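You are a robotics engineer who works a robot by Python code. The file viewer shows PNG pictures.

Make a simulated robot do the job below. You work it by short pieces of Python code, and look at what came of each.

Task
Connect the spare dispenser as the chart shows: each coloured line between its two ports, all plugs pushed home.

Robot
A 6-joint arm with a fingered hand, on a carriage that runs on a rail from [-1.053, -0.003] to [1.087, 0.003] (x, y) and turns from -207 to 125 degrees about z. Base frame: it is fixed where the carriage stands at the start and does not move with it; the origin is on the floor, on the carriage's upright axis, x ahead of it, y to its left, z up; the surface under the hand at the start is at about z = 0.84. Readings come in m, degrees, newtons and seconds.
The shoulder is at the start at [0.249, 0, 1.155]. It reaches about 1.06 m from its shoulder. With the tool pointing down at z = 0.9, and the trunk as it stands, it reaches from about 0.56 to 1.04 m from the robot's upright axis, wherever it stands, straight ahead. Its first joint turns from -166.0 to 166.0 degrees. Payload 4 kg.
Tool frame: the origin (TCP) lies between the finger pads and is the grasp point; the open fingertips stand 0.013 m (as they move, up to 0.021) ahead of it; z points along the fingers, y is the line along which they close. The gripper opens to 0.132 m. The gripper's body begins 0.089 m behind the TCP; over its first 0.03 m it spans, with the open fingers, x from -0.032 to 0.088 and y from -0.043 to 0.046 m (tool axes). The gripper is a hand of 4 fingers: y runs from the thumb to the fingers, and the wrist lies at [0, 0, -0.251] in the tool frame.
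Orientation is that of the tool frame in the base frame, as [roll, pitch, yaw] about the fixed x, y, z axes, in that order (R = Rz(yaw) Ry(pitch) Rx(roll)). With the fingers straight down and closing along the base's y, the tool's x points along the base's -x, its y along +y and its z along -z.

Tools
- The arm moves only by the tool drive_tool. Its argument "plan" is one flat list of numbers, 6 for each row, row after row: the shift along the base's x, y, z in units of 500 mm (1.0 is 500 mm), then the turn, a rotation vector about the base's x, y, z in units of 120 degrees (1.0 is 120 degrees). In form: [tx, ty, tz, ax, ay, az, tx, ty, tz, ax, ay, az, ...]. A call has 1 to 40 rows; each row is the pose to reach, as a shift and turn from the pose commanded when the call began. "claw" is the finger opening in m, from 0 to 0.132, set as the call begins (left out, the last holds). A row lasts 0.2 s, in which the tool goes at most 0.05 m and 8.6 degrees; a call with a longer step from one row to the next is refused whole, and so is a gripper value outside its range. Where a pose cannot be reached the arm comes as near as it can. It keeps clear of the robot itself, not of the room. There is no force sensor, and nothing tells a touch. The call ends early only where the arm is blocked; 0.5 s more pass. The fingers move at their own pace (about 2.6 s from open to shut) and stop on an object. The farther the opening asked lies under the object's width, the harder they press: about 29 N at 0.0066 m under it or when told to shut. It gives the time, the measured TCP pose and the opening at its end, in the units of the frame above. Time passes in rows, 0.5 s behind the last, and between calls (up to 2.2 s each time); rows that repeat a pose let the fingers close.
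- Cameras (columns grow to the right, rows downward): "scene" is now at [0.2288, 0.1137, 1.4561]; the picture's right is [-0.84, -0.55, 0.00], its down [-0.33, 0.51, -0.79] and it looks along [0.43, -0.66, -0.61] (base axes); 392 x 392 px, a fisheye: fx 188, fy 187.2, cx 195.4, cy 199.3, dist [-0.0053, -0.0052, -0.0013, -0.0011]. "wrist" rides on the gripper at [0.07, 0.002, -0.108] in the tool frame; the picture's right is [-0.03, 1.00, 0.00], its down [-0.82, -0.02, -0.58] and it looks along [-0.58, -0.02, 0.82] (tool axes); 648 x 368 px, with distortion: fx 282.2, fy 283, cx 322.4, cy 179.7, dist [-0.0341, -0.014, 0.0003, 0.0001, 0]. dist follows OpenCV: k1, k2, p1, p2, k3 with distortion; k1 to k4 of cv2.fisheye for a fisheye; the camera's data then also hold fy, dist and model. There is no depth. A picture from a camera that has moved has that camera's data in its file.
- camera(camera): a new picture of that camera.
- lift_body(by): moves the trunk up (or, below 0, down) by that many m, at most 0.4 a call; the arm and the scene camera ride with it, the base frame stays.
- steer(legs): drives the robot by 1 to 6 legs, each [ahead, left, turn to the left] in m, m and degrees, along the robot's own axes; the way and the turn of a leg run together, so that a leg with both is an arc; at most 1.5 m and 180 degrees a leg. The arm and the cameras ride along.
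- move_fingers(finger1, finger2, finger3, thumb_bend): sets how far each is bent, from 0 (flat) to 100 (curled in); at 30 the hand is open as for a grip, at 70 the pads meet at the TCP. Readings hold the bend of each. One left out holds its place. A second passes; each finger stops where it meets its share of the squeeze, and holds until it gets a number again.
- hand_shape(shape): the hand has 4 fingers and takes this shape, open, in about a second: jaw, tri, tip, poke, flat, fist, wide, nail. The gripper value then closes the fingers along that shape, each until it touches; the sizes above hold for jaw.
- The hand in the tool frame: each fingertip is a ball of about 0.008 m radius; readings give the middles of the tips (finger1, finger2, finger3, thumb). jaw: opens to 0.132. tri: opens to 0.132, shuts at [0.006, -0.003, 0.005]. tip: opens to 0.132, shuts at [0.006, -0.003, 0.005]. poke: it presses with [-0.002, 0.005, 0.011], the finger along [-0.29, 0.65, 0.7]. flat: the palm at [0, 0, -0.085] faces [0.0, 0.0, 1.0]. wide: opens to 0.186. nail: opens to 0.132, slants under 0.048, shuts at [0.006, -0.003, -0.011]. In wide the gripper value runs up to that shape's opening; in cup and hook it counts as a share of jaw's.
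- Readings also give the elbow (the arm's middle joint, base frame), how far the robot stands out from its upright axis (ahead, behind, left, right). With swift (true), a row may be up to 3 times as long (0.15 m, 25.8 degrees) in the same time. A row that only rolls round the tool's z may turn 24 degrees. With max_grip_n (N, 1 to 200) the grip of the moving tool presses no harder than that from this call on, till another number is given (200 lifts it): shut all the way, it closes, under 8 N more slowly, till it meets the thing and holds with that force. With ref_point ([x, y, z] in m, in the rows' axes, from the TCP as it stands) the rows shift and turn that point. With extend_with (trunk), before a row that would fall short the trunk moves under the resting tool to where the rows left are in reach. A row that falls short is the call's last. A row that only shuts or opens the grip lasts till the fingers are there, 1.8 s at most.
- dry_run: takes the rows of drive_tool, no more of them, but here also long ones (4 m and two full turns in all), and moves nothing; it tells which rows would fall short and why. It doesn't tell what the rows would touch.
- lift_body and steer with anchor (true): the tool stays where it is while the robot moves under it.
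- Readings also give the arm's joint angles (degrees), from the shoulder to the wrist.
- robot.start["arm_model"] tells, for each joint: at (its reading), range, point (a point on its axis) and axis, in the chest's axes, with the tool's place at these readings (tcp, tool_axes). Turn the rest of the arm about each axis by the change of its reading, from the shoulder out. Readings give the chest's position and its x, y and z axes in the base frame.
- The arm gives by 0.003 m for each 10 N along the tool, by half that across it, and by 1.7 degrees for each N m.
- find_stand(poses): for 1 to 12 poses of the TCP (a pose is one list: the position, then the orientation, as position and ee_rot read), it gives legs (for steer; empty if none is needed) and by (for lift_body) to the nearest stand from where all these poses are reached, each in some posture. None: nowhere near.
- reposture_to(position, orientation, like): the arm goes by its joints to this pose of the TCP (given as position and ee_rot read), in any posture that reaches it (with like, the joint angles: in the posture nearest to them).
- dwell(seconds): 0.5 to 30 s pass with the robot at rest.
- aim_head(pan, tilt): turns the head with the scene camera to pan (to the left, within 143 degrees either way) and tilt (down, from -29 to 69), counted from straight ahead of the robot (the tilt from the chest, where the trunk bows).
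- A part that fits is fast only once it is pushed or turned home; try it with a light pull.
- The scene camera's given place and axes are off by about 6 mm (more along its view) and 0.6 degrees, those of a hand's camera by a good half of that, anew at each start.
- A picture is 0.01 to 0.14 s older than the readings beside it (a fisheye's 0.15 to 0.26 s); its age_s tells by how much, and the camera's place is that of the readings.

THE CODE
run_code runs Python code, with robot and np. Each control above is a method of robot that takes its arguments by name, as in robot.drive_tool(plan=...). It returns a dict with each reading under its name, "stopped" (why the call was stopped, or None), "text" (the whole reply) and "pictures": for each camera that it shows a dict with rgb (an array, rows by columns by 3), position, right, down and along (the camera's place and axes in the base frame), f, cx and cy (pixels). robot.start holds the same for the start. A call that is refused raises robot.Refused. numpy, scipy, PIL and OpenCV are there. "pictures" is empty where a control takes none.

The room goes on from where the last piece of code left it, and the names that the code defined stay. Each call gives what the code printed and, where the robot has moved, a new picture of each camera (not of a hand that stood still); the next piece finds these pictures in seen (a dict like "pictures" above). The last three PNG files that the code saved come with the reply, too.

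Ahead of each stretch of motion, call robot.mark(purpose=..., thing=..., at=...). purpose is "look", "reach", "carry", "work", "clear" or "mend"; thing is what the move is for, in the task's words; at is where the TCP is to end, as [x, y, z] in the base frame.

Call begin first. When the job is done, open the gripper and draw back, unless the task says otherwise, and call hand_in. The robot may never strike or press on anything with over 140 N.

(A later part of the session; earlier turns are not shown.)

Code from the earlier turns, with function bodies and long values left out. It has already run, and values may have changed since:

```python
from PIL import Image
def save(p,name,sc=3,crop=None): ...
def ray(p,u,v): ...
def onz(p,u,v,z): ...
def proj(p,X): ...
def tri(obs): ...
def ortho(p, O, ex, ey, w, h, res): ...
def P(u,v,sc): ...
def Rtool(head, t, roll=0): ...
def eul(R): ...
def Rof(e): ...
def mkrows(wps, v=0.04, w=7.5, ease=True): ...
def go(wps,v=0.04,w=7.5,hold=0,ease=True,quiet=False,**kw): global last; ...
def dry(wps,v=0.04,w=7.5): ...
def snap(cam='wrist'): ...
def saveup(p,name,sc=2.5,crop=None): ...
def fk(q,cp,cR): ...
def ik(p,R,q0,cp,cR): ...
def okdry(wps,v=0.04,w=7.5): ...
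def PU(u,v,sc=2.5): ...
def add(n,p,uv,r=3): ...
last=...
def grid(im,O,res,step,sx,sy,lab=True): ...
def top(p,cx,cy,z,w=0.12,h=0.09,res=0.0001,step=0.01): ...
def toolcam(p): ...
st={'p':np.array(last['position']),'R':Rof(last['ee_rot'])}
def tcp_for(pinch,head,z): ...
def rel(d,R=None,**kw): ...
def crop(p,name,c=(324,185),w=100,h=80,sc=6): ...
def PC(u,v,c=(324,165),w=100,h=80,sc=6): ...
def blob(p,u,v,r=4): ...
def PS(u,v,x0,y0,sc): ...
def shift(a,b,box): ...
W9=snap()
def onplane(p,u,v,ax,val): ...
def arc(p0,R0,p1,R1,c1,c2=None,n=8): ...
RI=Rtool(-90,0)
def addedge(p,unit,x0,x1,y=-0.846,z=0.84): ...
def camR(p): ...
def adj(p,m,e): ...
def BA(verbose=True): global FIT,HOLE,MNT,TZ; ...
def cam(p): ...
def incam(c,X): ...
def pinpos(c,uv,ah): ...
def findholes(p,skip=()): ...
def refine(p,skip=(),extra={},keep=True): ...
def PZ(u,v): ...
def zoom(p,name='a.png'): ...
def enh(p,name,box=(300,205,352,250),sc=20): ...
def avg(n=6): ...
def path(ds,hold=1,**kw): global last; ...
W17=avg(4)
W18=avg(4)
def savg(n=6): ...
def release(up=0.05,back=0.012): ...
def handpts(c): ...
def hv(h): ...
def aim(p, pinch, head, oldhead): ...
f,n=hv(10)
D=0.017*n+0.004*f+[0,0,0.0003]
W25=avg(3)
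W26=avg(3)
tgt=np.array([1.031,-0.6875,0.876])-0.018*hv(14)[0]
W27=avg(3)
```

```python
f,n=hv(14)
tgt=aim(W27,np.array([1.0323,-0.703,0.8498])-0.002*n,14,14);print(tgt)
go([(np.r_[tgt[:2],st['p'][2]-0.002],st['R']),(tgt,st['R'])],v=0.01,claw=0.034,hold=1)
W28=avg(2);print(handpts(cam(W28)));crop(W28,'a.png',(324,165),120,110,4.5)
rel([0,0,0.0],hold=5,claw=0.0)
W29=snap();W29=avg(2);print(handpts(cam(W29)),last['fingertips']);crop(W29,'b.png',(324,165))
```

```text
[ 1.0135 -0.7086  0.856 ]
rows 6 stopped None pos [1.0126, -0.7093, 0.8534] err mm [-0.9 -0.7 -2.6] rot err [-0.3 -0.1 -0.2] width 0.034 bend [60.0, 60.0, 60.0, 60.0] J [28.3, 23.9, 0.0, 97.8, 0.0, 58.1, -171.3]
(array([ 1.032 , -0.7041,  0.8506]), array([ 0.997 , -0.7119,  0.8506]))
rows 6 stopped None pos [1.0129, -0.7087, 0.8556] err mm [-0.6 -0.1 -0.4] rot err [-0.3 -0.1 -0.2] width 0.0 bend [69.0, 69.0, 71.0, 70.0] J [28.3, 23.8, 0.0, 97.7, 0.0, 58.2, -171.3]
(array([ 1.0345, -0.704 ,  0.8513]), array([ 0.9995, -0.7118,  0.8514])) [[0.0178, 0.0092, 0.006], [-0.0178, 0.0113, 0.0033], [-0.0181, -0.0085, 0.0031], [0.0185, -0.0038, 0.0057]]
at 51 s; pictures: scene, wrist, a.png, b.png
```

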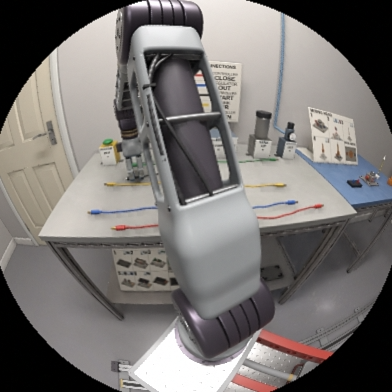

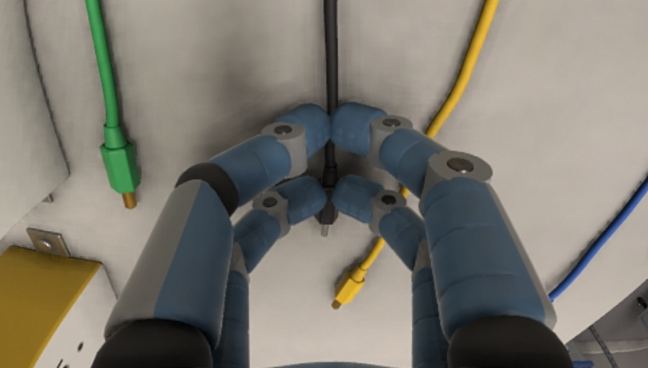

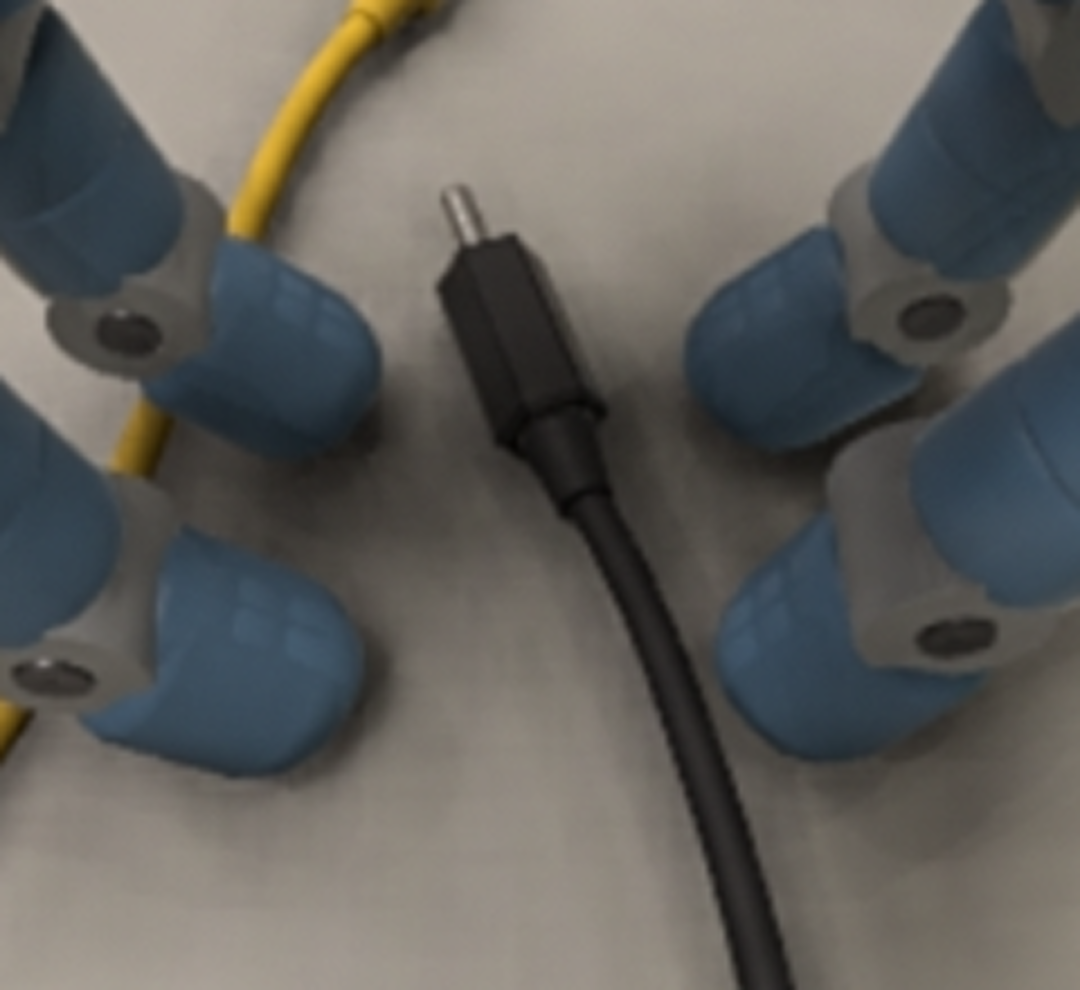

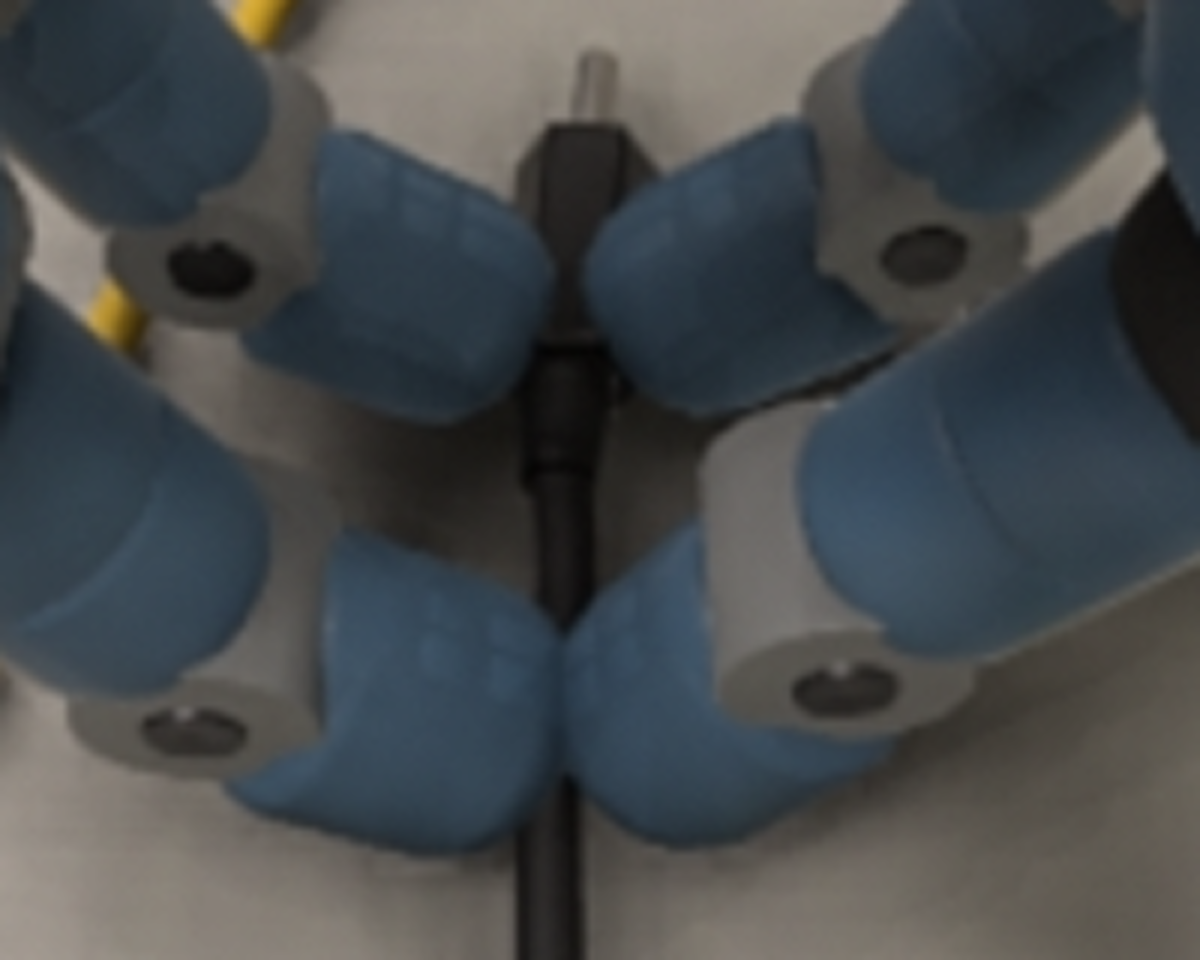

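```python
robot.mark(purpose="carry",thing="black plug to trigger OUT",at=[1.164,-0.78,0.893])
rel([0.003,0,0.025],v=0.009)
W30=avg(2);print(handpts(cam(W30)),last['fingertips']);crop(W30,'b.png',(324,165))
```

```text
rows 5 stopped None pos [1.0147, -0.7079, 0.8794] err mm [-1.8  0.7 -1.6] rot err [-0.3 -0.1 -0.2] width 0.0 bend [69.0, 70.0, 72.0, 70.0] J [28.1, 22.5, 0.0, 95.8, 0.0, 61.4, -171.0]
(array([ 1.0341, -0.7034,  0.8756]), array([ 0.999 , -0.7112,  0.8756])) [[0.0186, 0.01, 0.0059], [-0.0178, 0.0077, 0.0031], [-0.0185, -0.0067, 0.0028], [0.0177, -0.0049, 0.0052]]
at 53 s; pictures: scene, wrist, b.png
```

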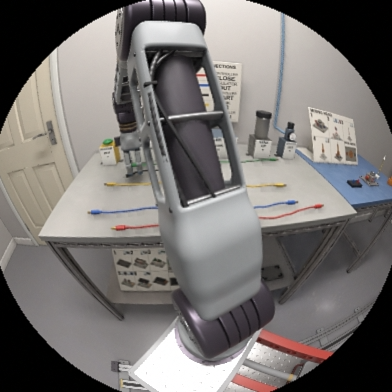

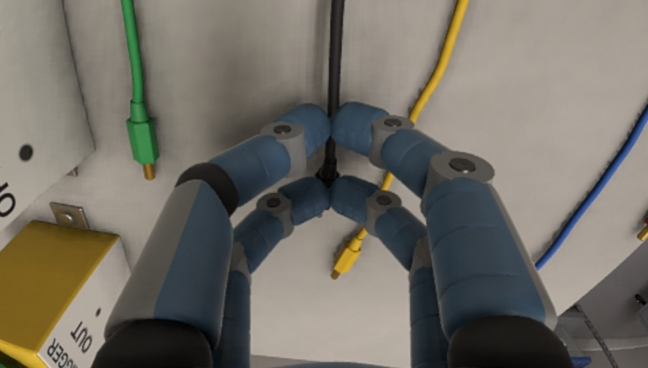

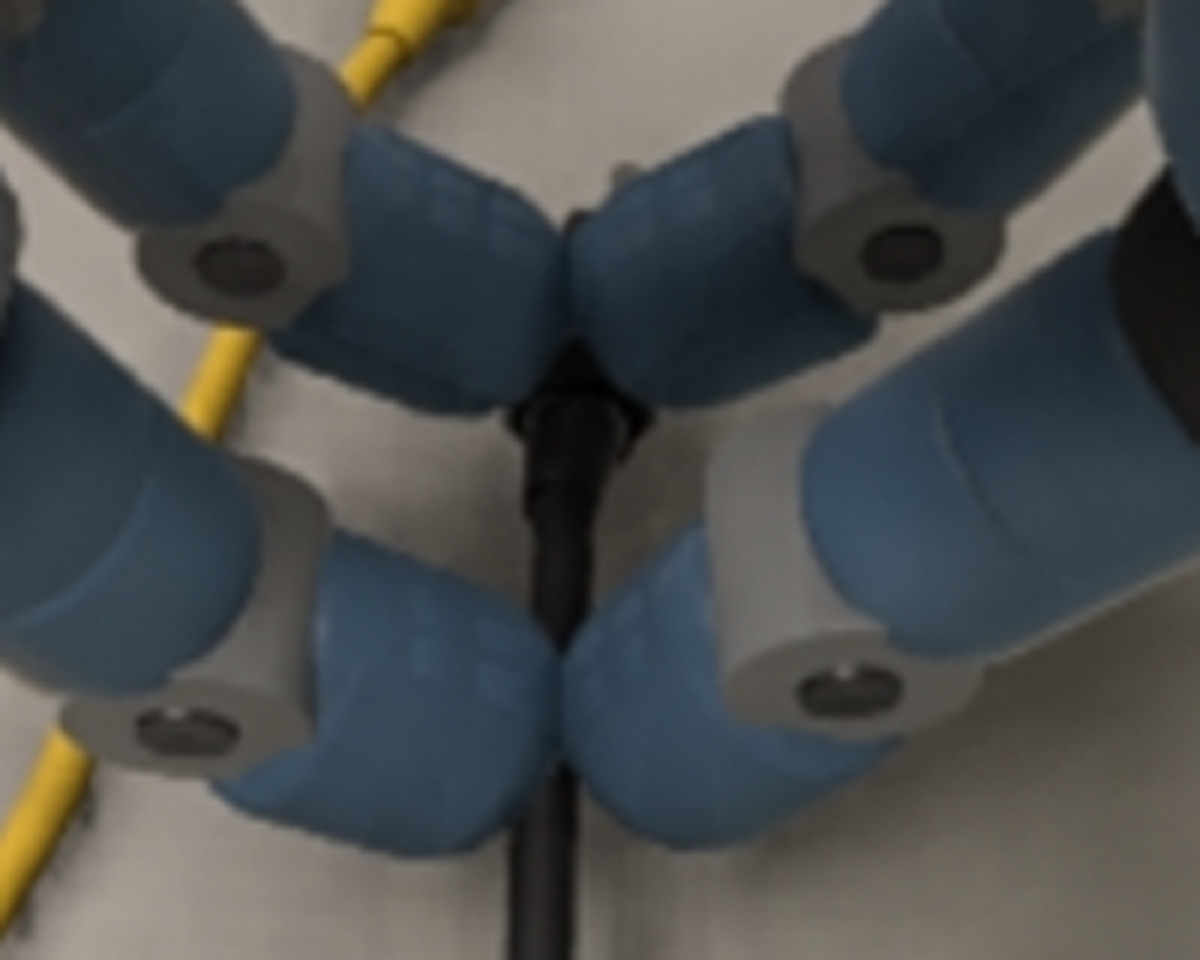

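```python
robot.mark(purpose="mend",thing="black plug: set down and grip lower",at=[1.03,-0.712,0.854])
go([(st['p']+[0.012,-0.002,-0.021],Rtool(8,0))],v=0.008)
rel([0,0,0.0],hold=3,claw=0.028)
snap();W31=avg(2);print(handpts(cam(W31)),last['fingertips']);crop(W31,'a.png',(324,165),120,110,4.5)
a,b=handpts(cam(W31))
Image.fromarray(top(cam(W31),1.04,-0.705,TZ+0.006,0.12,0.09,0.0001)).save('c.png')
```

```text
rows 5 stopped None pos [1.0264, -0.7102, 0.8604] err mm [-2.1  0.4  0.4] rot err [ 0.  -0.3 -0. ] width 0.0 bend [69.0, 70.0, 72.0, 70.0] J [27.1, 24.4, 0.0, 95.8, 0.3, 59.7, -164.4]
rows 4 stopped None pos [1.0281, -0.7093, 0.8581] err mm [-0.4  1.3 -1.9] rot err [ 0.  -0.1 -0. ] width 0.027 bend [61.0, 61.0, 62.0, 62.0] J [27.0, 24.5, 0.0, 95.9, 0.1, 59.5, -164.2]
(array([ 1.0479, -0.7076,  0.855 ]), array([ 1.0122, -0.7118,  0.855 ])) [[0.0174, 0.0216, 0.0058], [-0.0184, 0.022, 0.0046], [-0.0178, -0.022, 0.0052], [0.0183, -0.0222, 0.0051]]
at 56 s; pictures: scene, wrist, a.png, c.png
```

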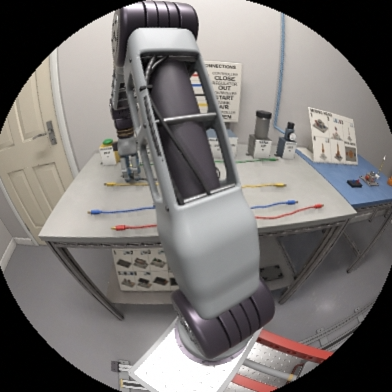

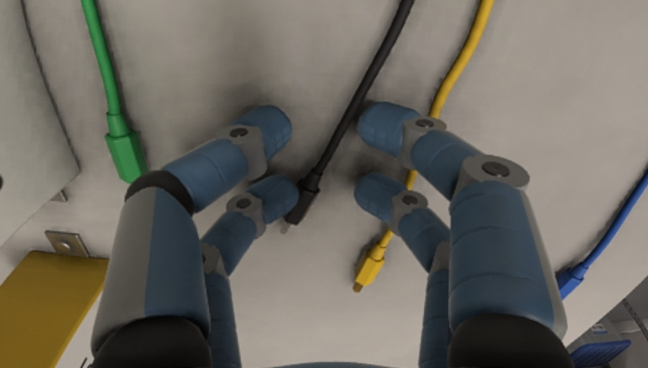

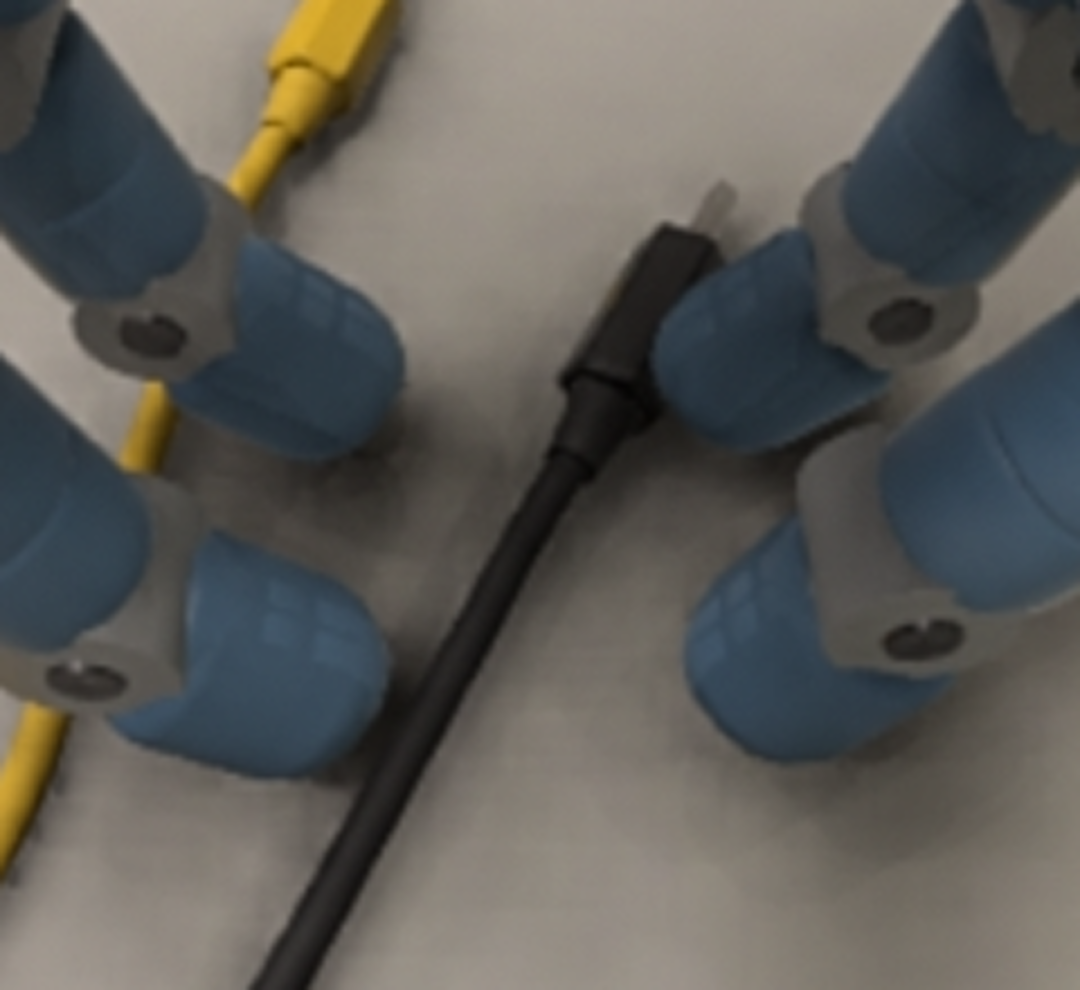

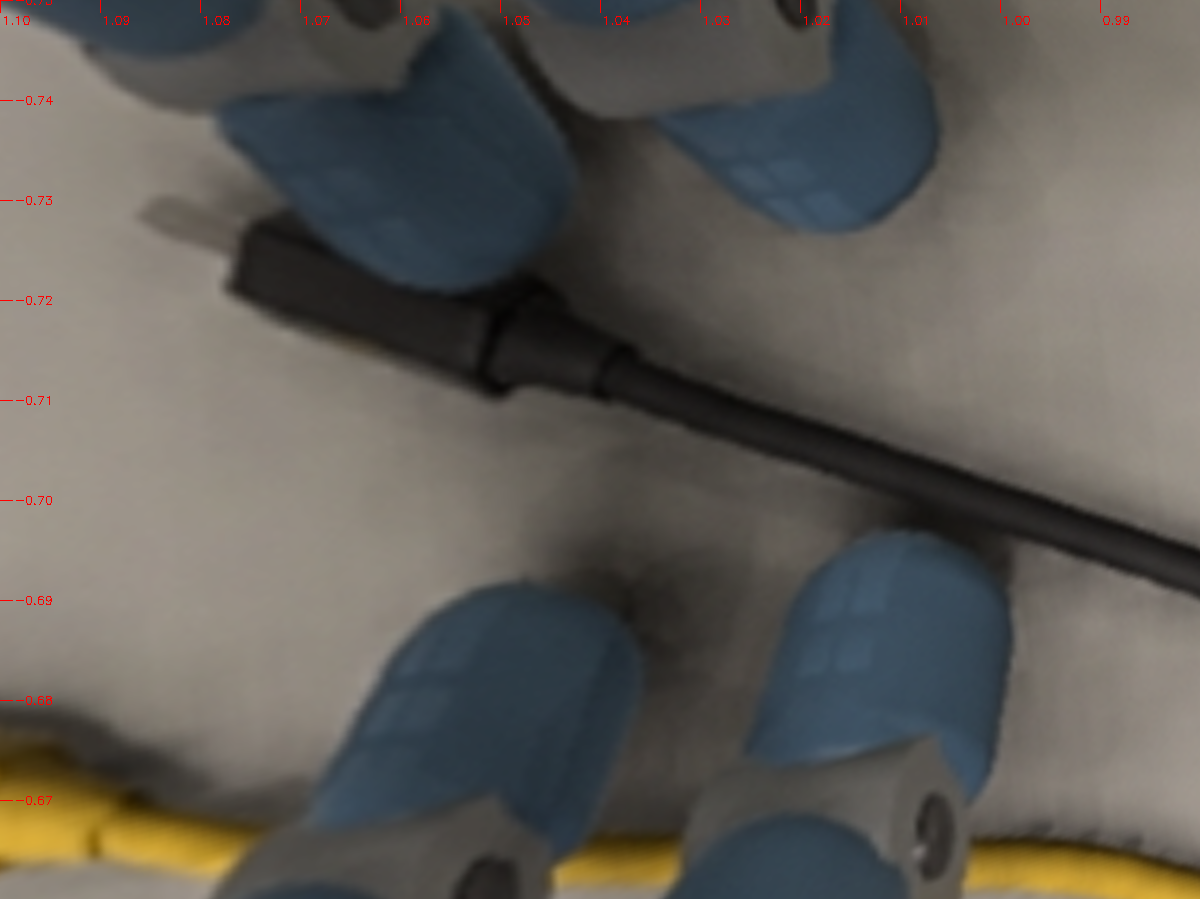

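```python
tgt=aim(W31,np.array([1.0555,-0.7195,0.855]),-17,8);print(tgt)
go([(tgt,Rtool(-17,0))],v=0.008,w=6,hold=1)
snap();W32=avg(2);refine(W32,skip=('start',));print(handpts(cam(W32)),last['fingertips']);crop(W32,'a.png',(324,165),120,110,4.5)
Image.fromarray(top(cam(W32),1.05,-0.72,TZ+0.006,0.12,0.09,0.0001)).save('c.png')
```

```text
[ 1.0368 -0.7147  0.86  ]
rows 7 stopped None pos [1.0364, -0.7161, 0.8585] err mm [-0.4 -1.4 -1.5] rot err [ 0. -0.  0.] width 0.027 bend [61.0, 61.0, 62.0, 62.0] J [26.4, 25.7, 0.0, 94.1, 0.0, 60.2, -138.4]
holes {'vopen': 0.98} res px [-0. -0.] corr [-1.4 -0.3 -0.4] [ 0.    0.02 -0.03]
(array([ 1.0533, -0.7225,  0.8546]), array([ 1.0192, -0.7112,  0.8547])) [[0.0174, 0.0216, 0.0058], [-0.0184, 0.022, 0.0046], [-0.0178, -0.022, 0.0052], [0.0183, -0.0222, 0.0051]]
at 57 s; pictures: scene, wrist, a.png, c.png
```

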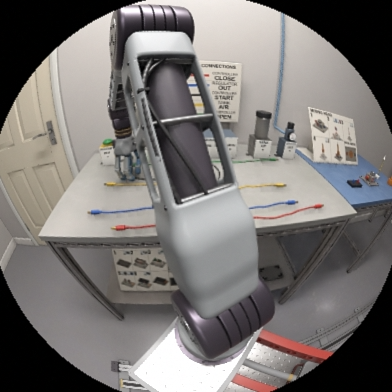

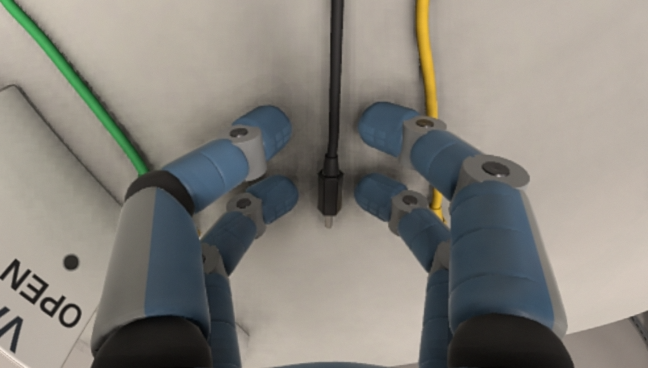

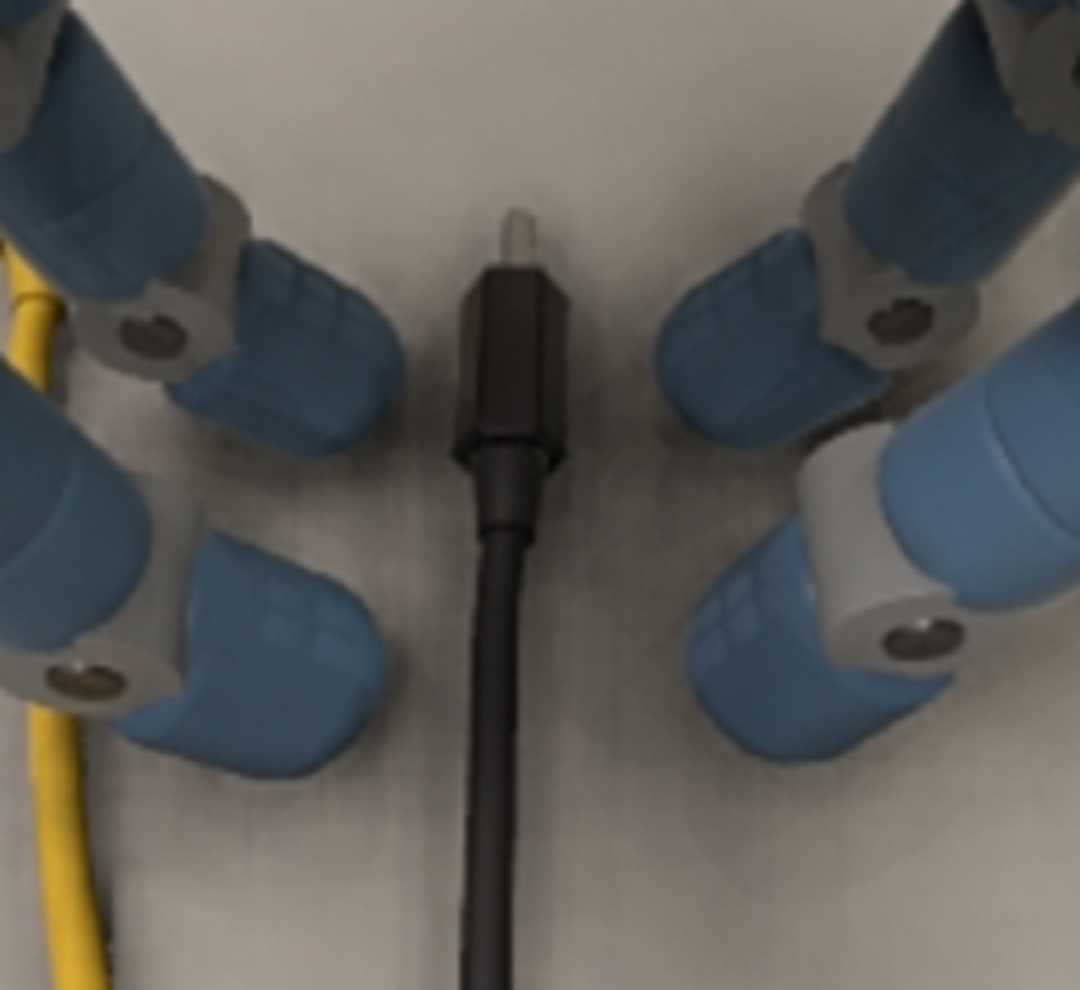

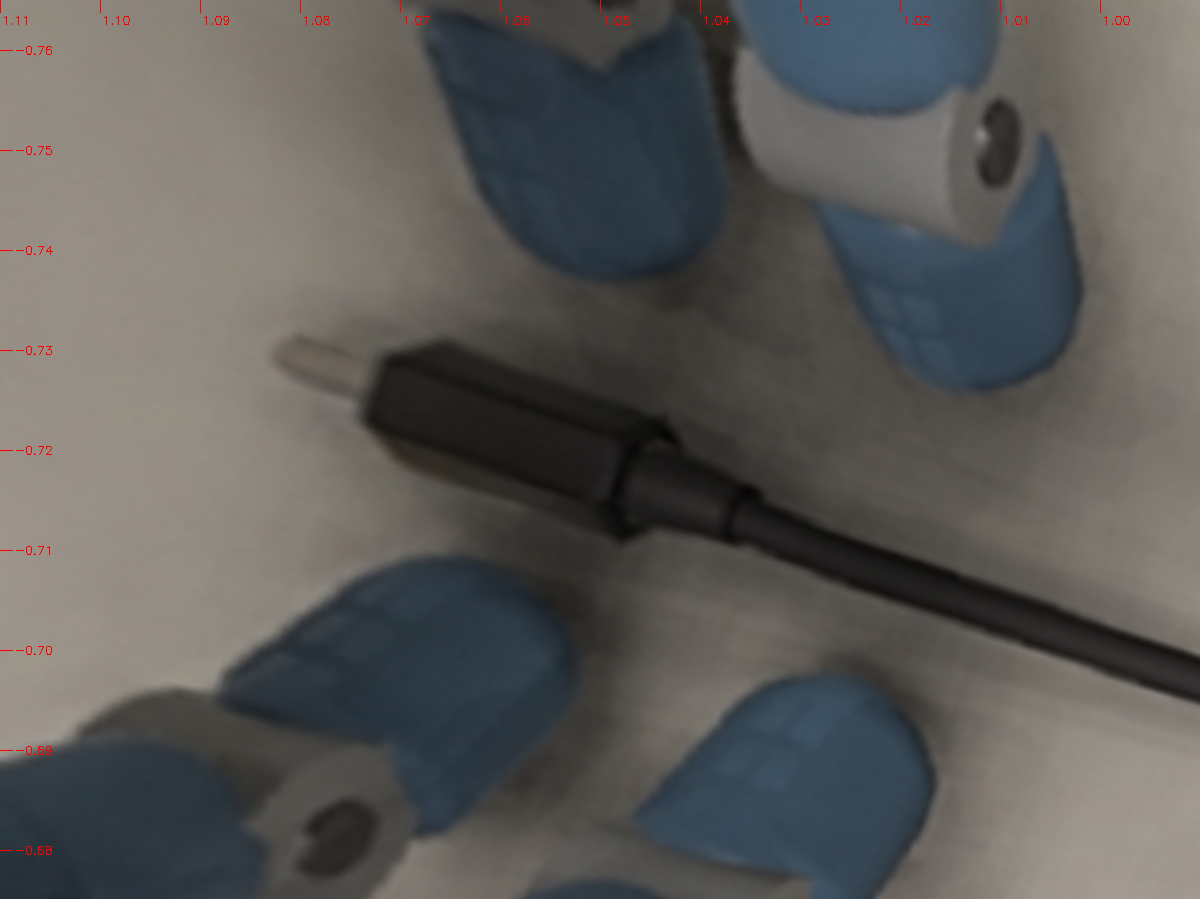

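```python
go([(st['p']+[0.0,0.002,-0.0085],Rtool(-18,0))],v=0.005)
rel([0,0,0.0],hold=4,claw=0.0)
snap();W33=avg(2);refine(W33,skip=('start',));print(handpts(cam(W33)),last['fingertips']);crop(W33,'a.png',(324,165))
robot.mark(purpose="carry",thing="black plug to trigger OUT",at=[1.164,-0.78,0.893])
rel([0.003,0,0.025],v=0.009)
W34=avg(2);print(handpts(cam(W34)),last['fingertips']);crop(W34,'b.png',(324,165))
```

```text
rows 4 stopped None pos [1.0355, -0.7141, 0.8541] err mm [-1.3 -1.4  2.6] rot err [-0.   0.   0.2] width 0.0274 bend [61.0, 62.0, 62.0, 62.0] J [26.4, 25.7, 0.0, 94.8, 0.0, 59.4, -137.7]
rows 5 stopped None pos [1.0355, -0.7144, 0.8551] err mm [-1.3 -1.7  3.6] rot err [-0.3  0.2  0.1] width 0.0 bend [69.0, 66.0, 67.0, 70.0] J [26.4, 25.7, 0.0, 94.7, -0.2, 59.5, -137.6]
holes {'vopen': 0.977} res px [-0. -0.] corr [-1.9 -0.4 -0.2] [ 0.    0.02 -0.04]
(array([ 1.0522, -0.7215,  0.8511]), array([ 1.0183, -0.7098,  0.8512])) [[0.0179, 0.0081, 0.0063], [-0.0177, 0.0139, 0.0048], [-0.0179, -0.013, 0.005], [0.019, -0.0059, 0.0062]]
rows 5 stopped None pos [1.0398, -0.7133, 0.8751] err mm [ 0.  -0.6 -1.4] rot err [-0.   0.   0.2] width 0.0 bend [70.0, 71.0, 71.0, 70.0] J [26.0, 24.6, 0.0, 93.2, 0.0, 62.2, -137.3]
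(array([ 1.0582, -0.7196,  0.8701]), array([ 1.0243, -0.7079,  0.8702])) [[0.0179, 0.0079, 0.006], [-0.0181, 0.0083, 0.0036], [-0.0181, -0.0068, 0.0026], [0.0191, -0.0048, 0.0059]]
at 61 s; pictures: scene, wrist, a.png, b.png
```

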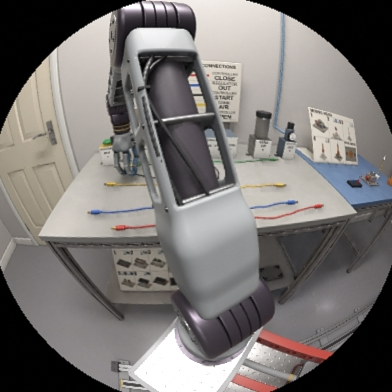

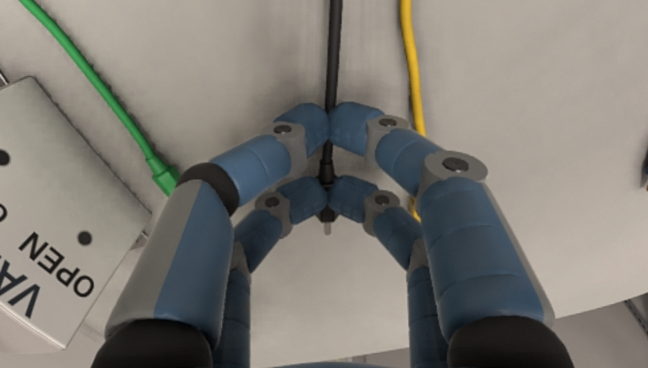

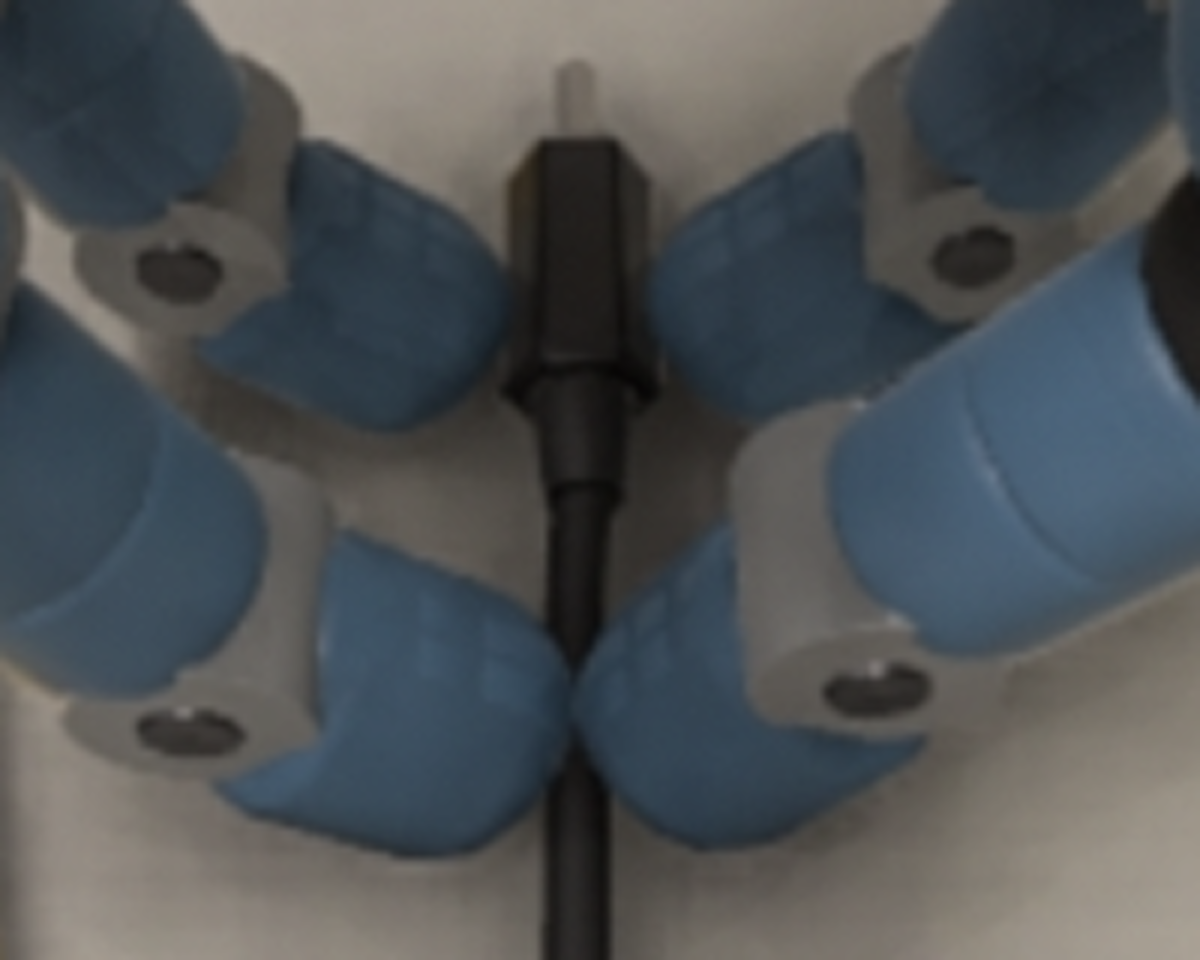

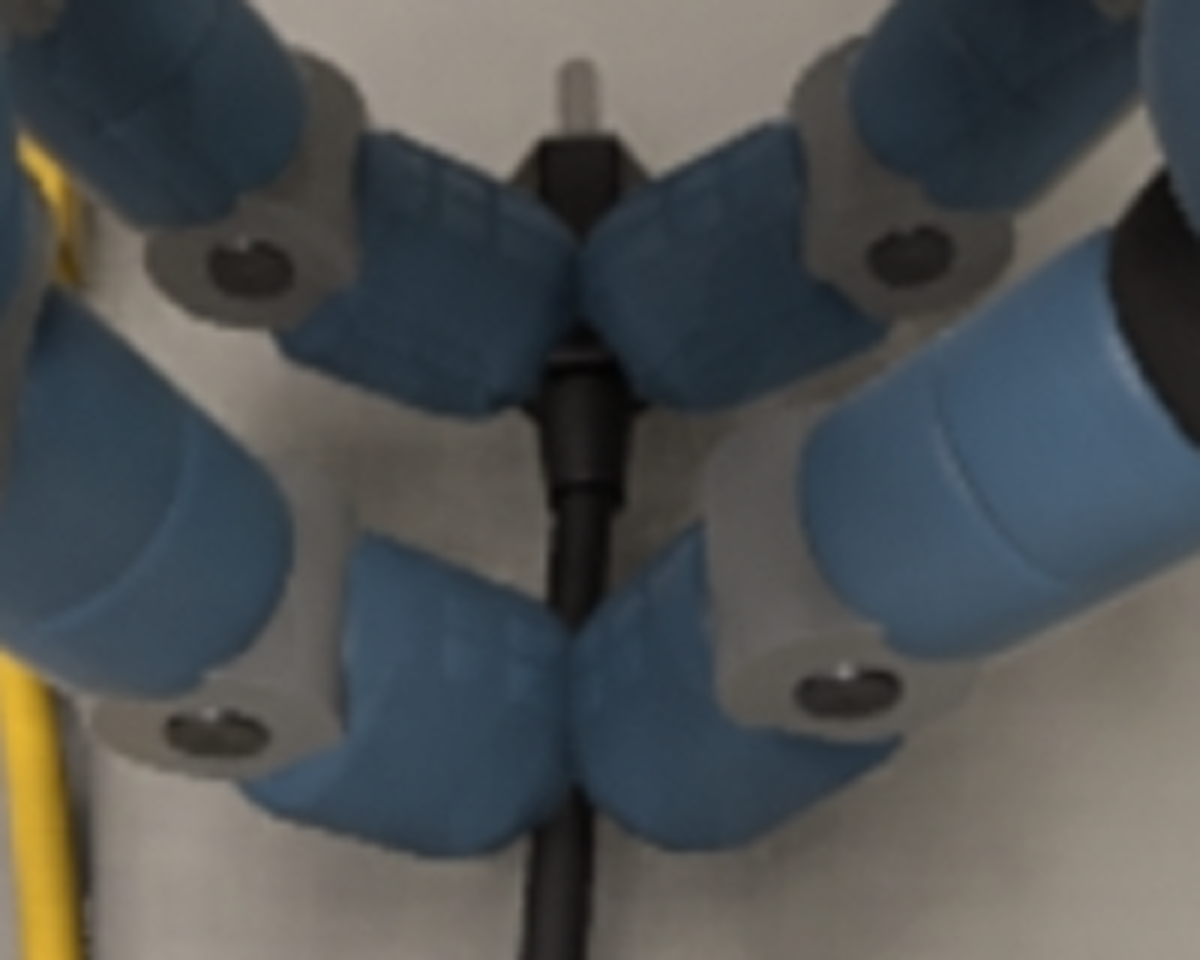

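```python
c=cam(W33);X=onplane(c,*PC(576,80),2,TZ+0.006);AH=np.linalg.norm((X-c['position'])[:2]);print('AH',AH,c['position'][2]-X[2])
c=cam(W9);X=onplane(c,*PC(585,80),2,TZ+0.006);print('AH first',np.linalg.norm((X-c['position'])[:2]),c['position'][2]-X[2])
for p in (W17,W18):
    c=cam(p);o,d=ray(c,*PZ(593,376));X=o+d*(HOLE['start'][2]-o[2])/d[2];print('AH from entry',np.linalg.norm((X-o)[:2]),o[2]-X[2],X-HOLE['start'])
wp=arc(st['p'],st['R'],[1.1645,-0.765,0.8935],RI,[1.08,-0.71,0.90],[1.16,-0.70,0.90],8)
if okdry(wp,0.025):
    go(wp,v=0.025,hold=1,max_grip_n=16)
    W35=avg(3);refine(W35,skip=('start',));saveup(W35,'a.png');crop(W35,'b.png',(324,205));print(handpts(cam(W35)),last['fingertips'])
```

```text
AH 0.11829965264825718 0.11610939452714486
AH first 0.11601023950144185 0.11326715684005428
AH from entry 0.11724693548705915 0.11489874491624263 [-0.0006  0.0025  0.    ]
AH from entry 0.11691516545073852 0.1154309350555891 [-0.0002 -0.0026  0.    ]
rows 13 stopped None pos [1.1626, -0.7653, 0.8921] err mm [-1.9 -0.3 -1.4] rot err [ 0.1  0.  -0. ] width 0.0 bend [69.0, 71.0, 71.0, 70.0] J [18.3, 38.8, 0.0, 66.1, 0.0, 75.1, -57.4]
holes {'trig': 0.982, 'vopen': 0.986, 'vclose': 0.984} res px [-0.   0.2  0.1 -0.  -0.1 -0.1] corr [ 0.3 -1.   0.1] [-0.02 -0.07 -0.03]
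(array([ 1.1618, -0.7864,  0.8879]), array([ 1.1626, -0.7505,  0.888 ])) [[0.0179, 0.0079, 0.006], [-0.0181, 0.0083, 0.0036], [-0.0184, -0.0064, 0.0039], [0.0182, -0.005, 0.007]]
at 64 s; pictures: scene, wrist, a.png, b.png
```

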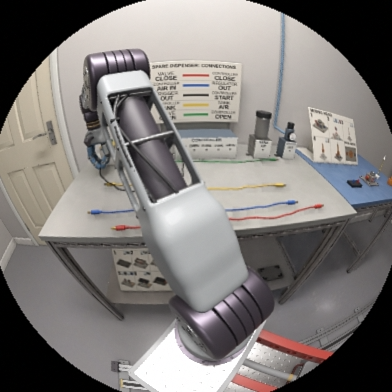

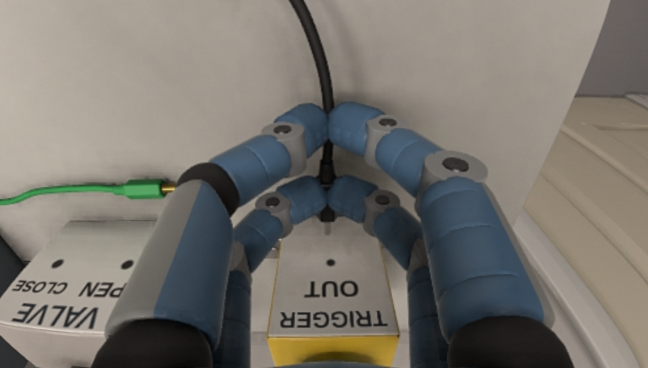

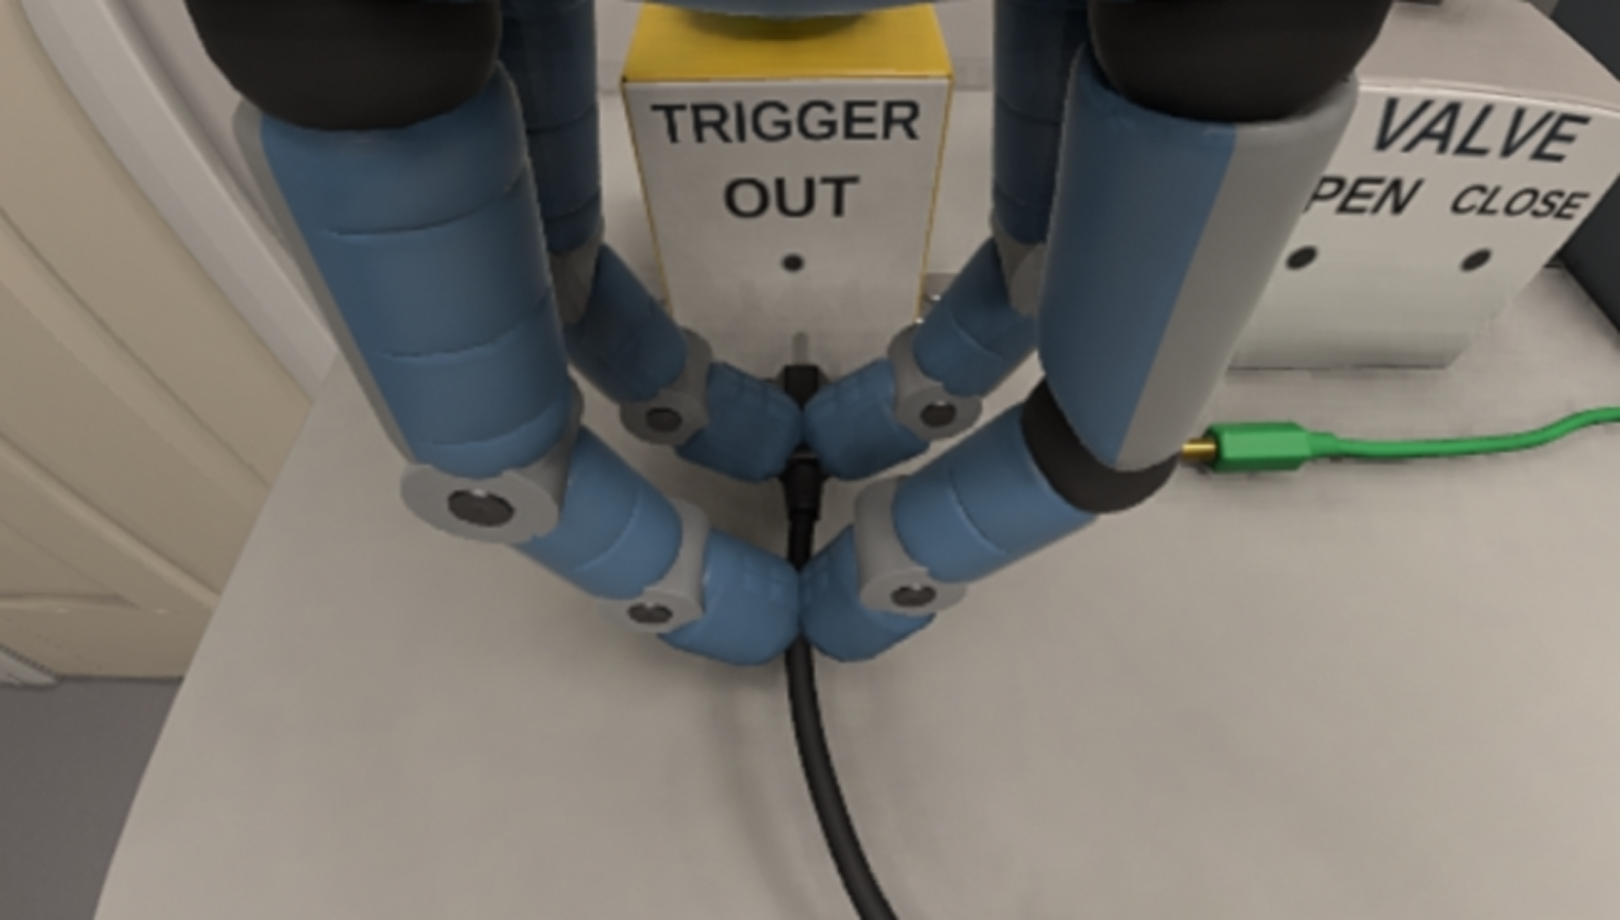

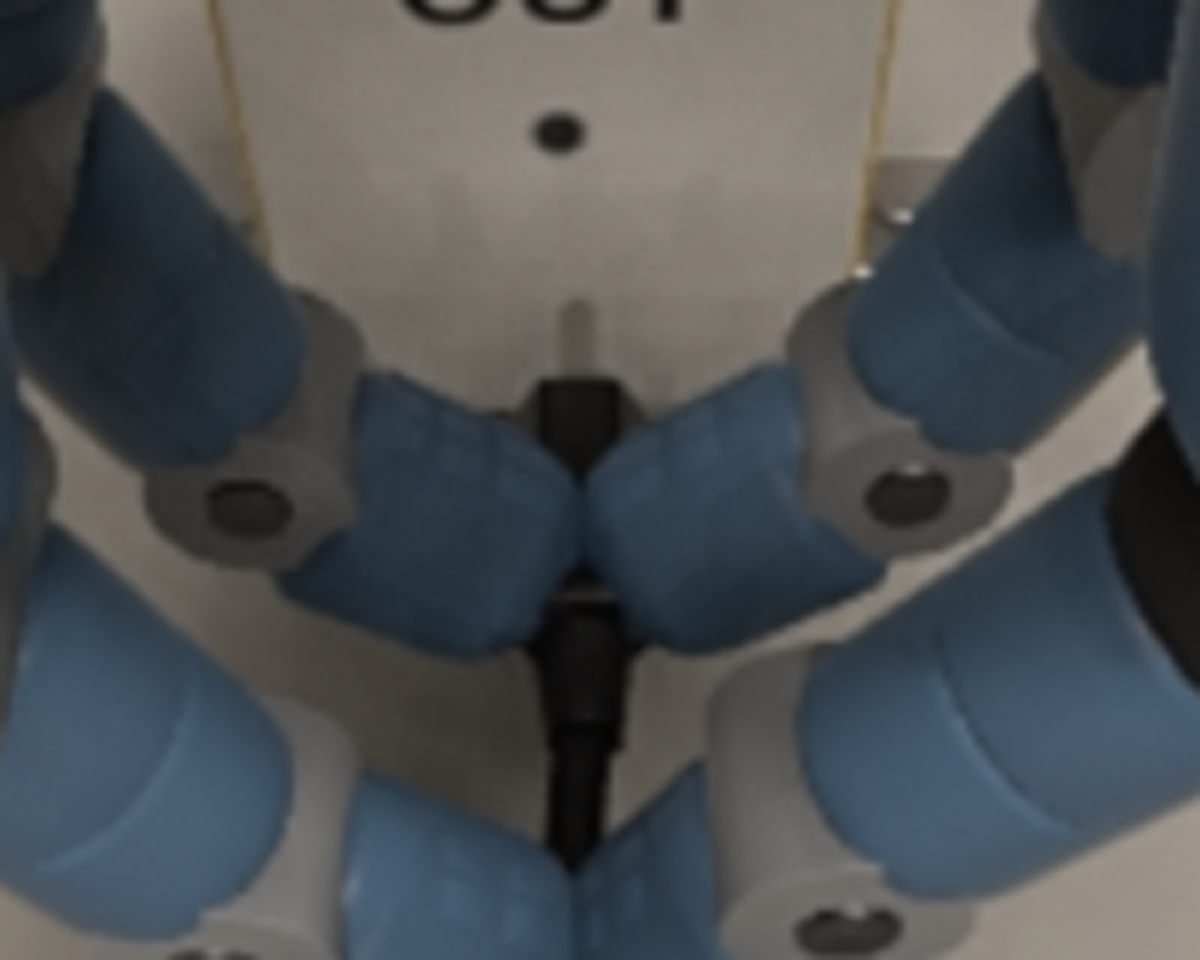

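```python
AH=0.1185;PIN=PC(576,319,(324,205))
def off(p,port,skip=()):
    c=cam(p);d=HOLE[port]-pinpos(c,PIN,AH);print('to go (x,y,z) mm',np.round(d*1000,1),'hole px',proj(c,HOLE[port])[0],'pin px',PIN);return d
d=off(W35,'trig')
DONE=['start']
def approach(d,gap):
    D=d+[0,gap,0];n=max(2,int(np.ceil(abs(D[1])/0.007)))
    ks=np.linspace(0,1,n+1)[1:]
    path([[D[0]*min(1,k*2),D[1]*(1-(1-k)**1.5),D[2]*min(1,k*2)] for k in ks],hold=2)
approach(d,0.006)
W36=avg(3);refine(W36,skip=DONE);zoom(W36);d=off(W36,'trig');print(shift(W35,W36,(314,205,340,223)))
```

```text
to go (x,y,z) mm [  1.3 -27.8   0.1] hole px [330.2417 262.365 ] pin px (327.4166666666667, 231.25)
stopped None cmd [ 1.1658 -0.7868  0.8936] pos [1.166, -0.7866, 0.8924] rot [-180.0, -0.1, 90.0] width 0.0 bend [69.0, 71.0, 71.0, 70.0]
holes {'trig': 0.969, 'vopen': 0.981, 'vclose': 0.979} res px [-0.1  0.1  0.2 -0.  -0.1 -0. ] corr [-1.  -1.3 -0.6] [-0.01 -0.01 -0.03]
to go (x,y,z) mm [-0.8 -6.2  0.5] hole px [326.3023 239.3609] pin px (327.4166666666667, 231.25)
[0.11 0.24 0.98]
at 66 s; pictures: scene, wrist, a.png
```

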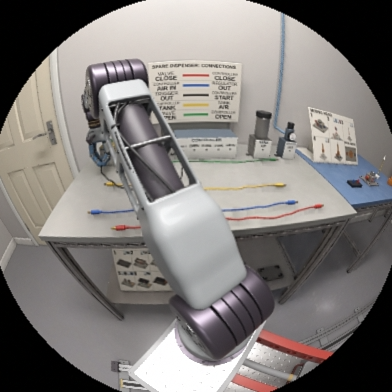

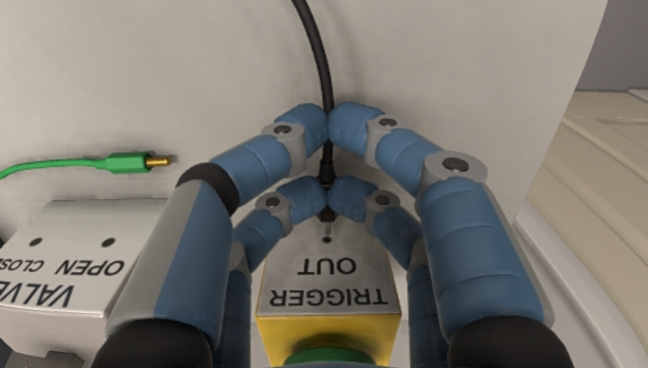

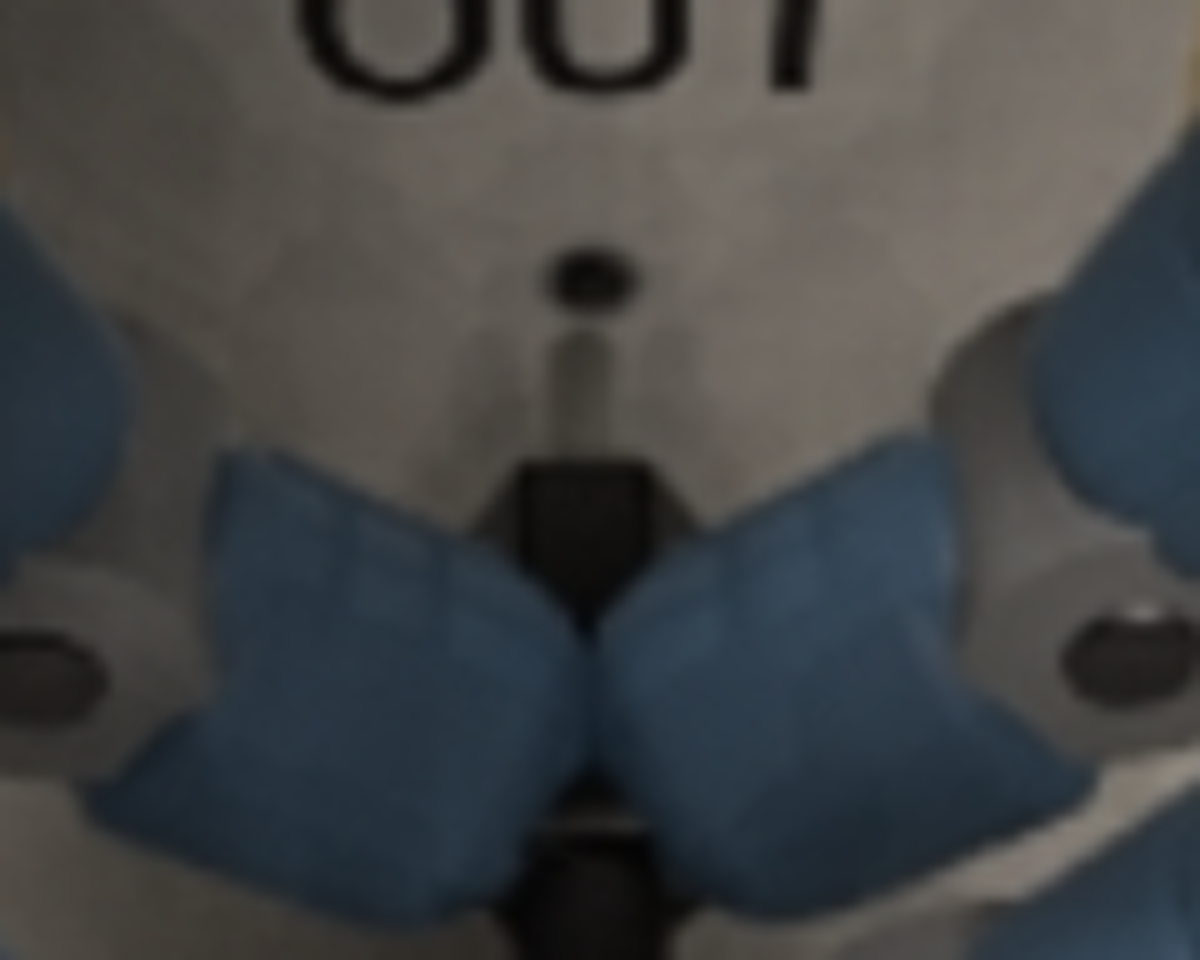

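```python
robot.mark(purpose="work",thing="black plug into trigger OUT",at=[1.165,-0.808,0.894])
path([[-0.0006,-0.002,0.0005],[-0.0006,-0.0034,0.0005]],hold=1)
W37=avg(3);refine(W37,skip=DONE+['trig']);zoom(W37);enh(W37,'b.png');d=off(W37,'trig');print(shift(W36,W37,(314,205,340,223)))
```

```text
stopped None cmd [ 1.1652 -0.7902  0.8941] pos [1.166, -0.7895, 0.8927] rot [-180.0, -0.1, 90.0] width 0.0 bend [70.0, 71.0, 71.0, 70.0]
holes {'vopen': 0.98, 'vclose': 0.978} res px [-0.1  0.1  0.1 -0.1] corr [-0.2 -0.4  0. ] [-0.01 -0.01  0.01]
to go (x,y,z) mm [-1.3 -2.9  0.5] hole px [325.2772 235.4609] pin px (327.4166666666667, 231.25)
[-0.05  0.07  1.  ]
at 66 s; pictures: scene, wrist, a.png, b.png
```

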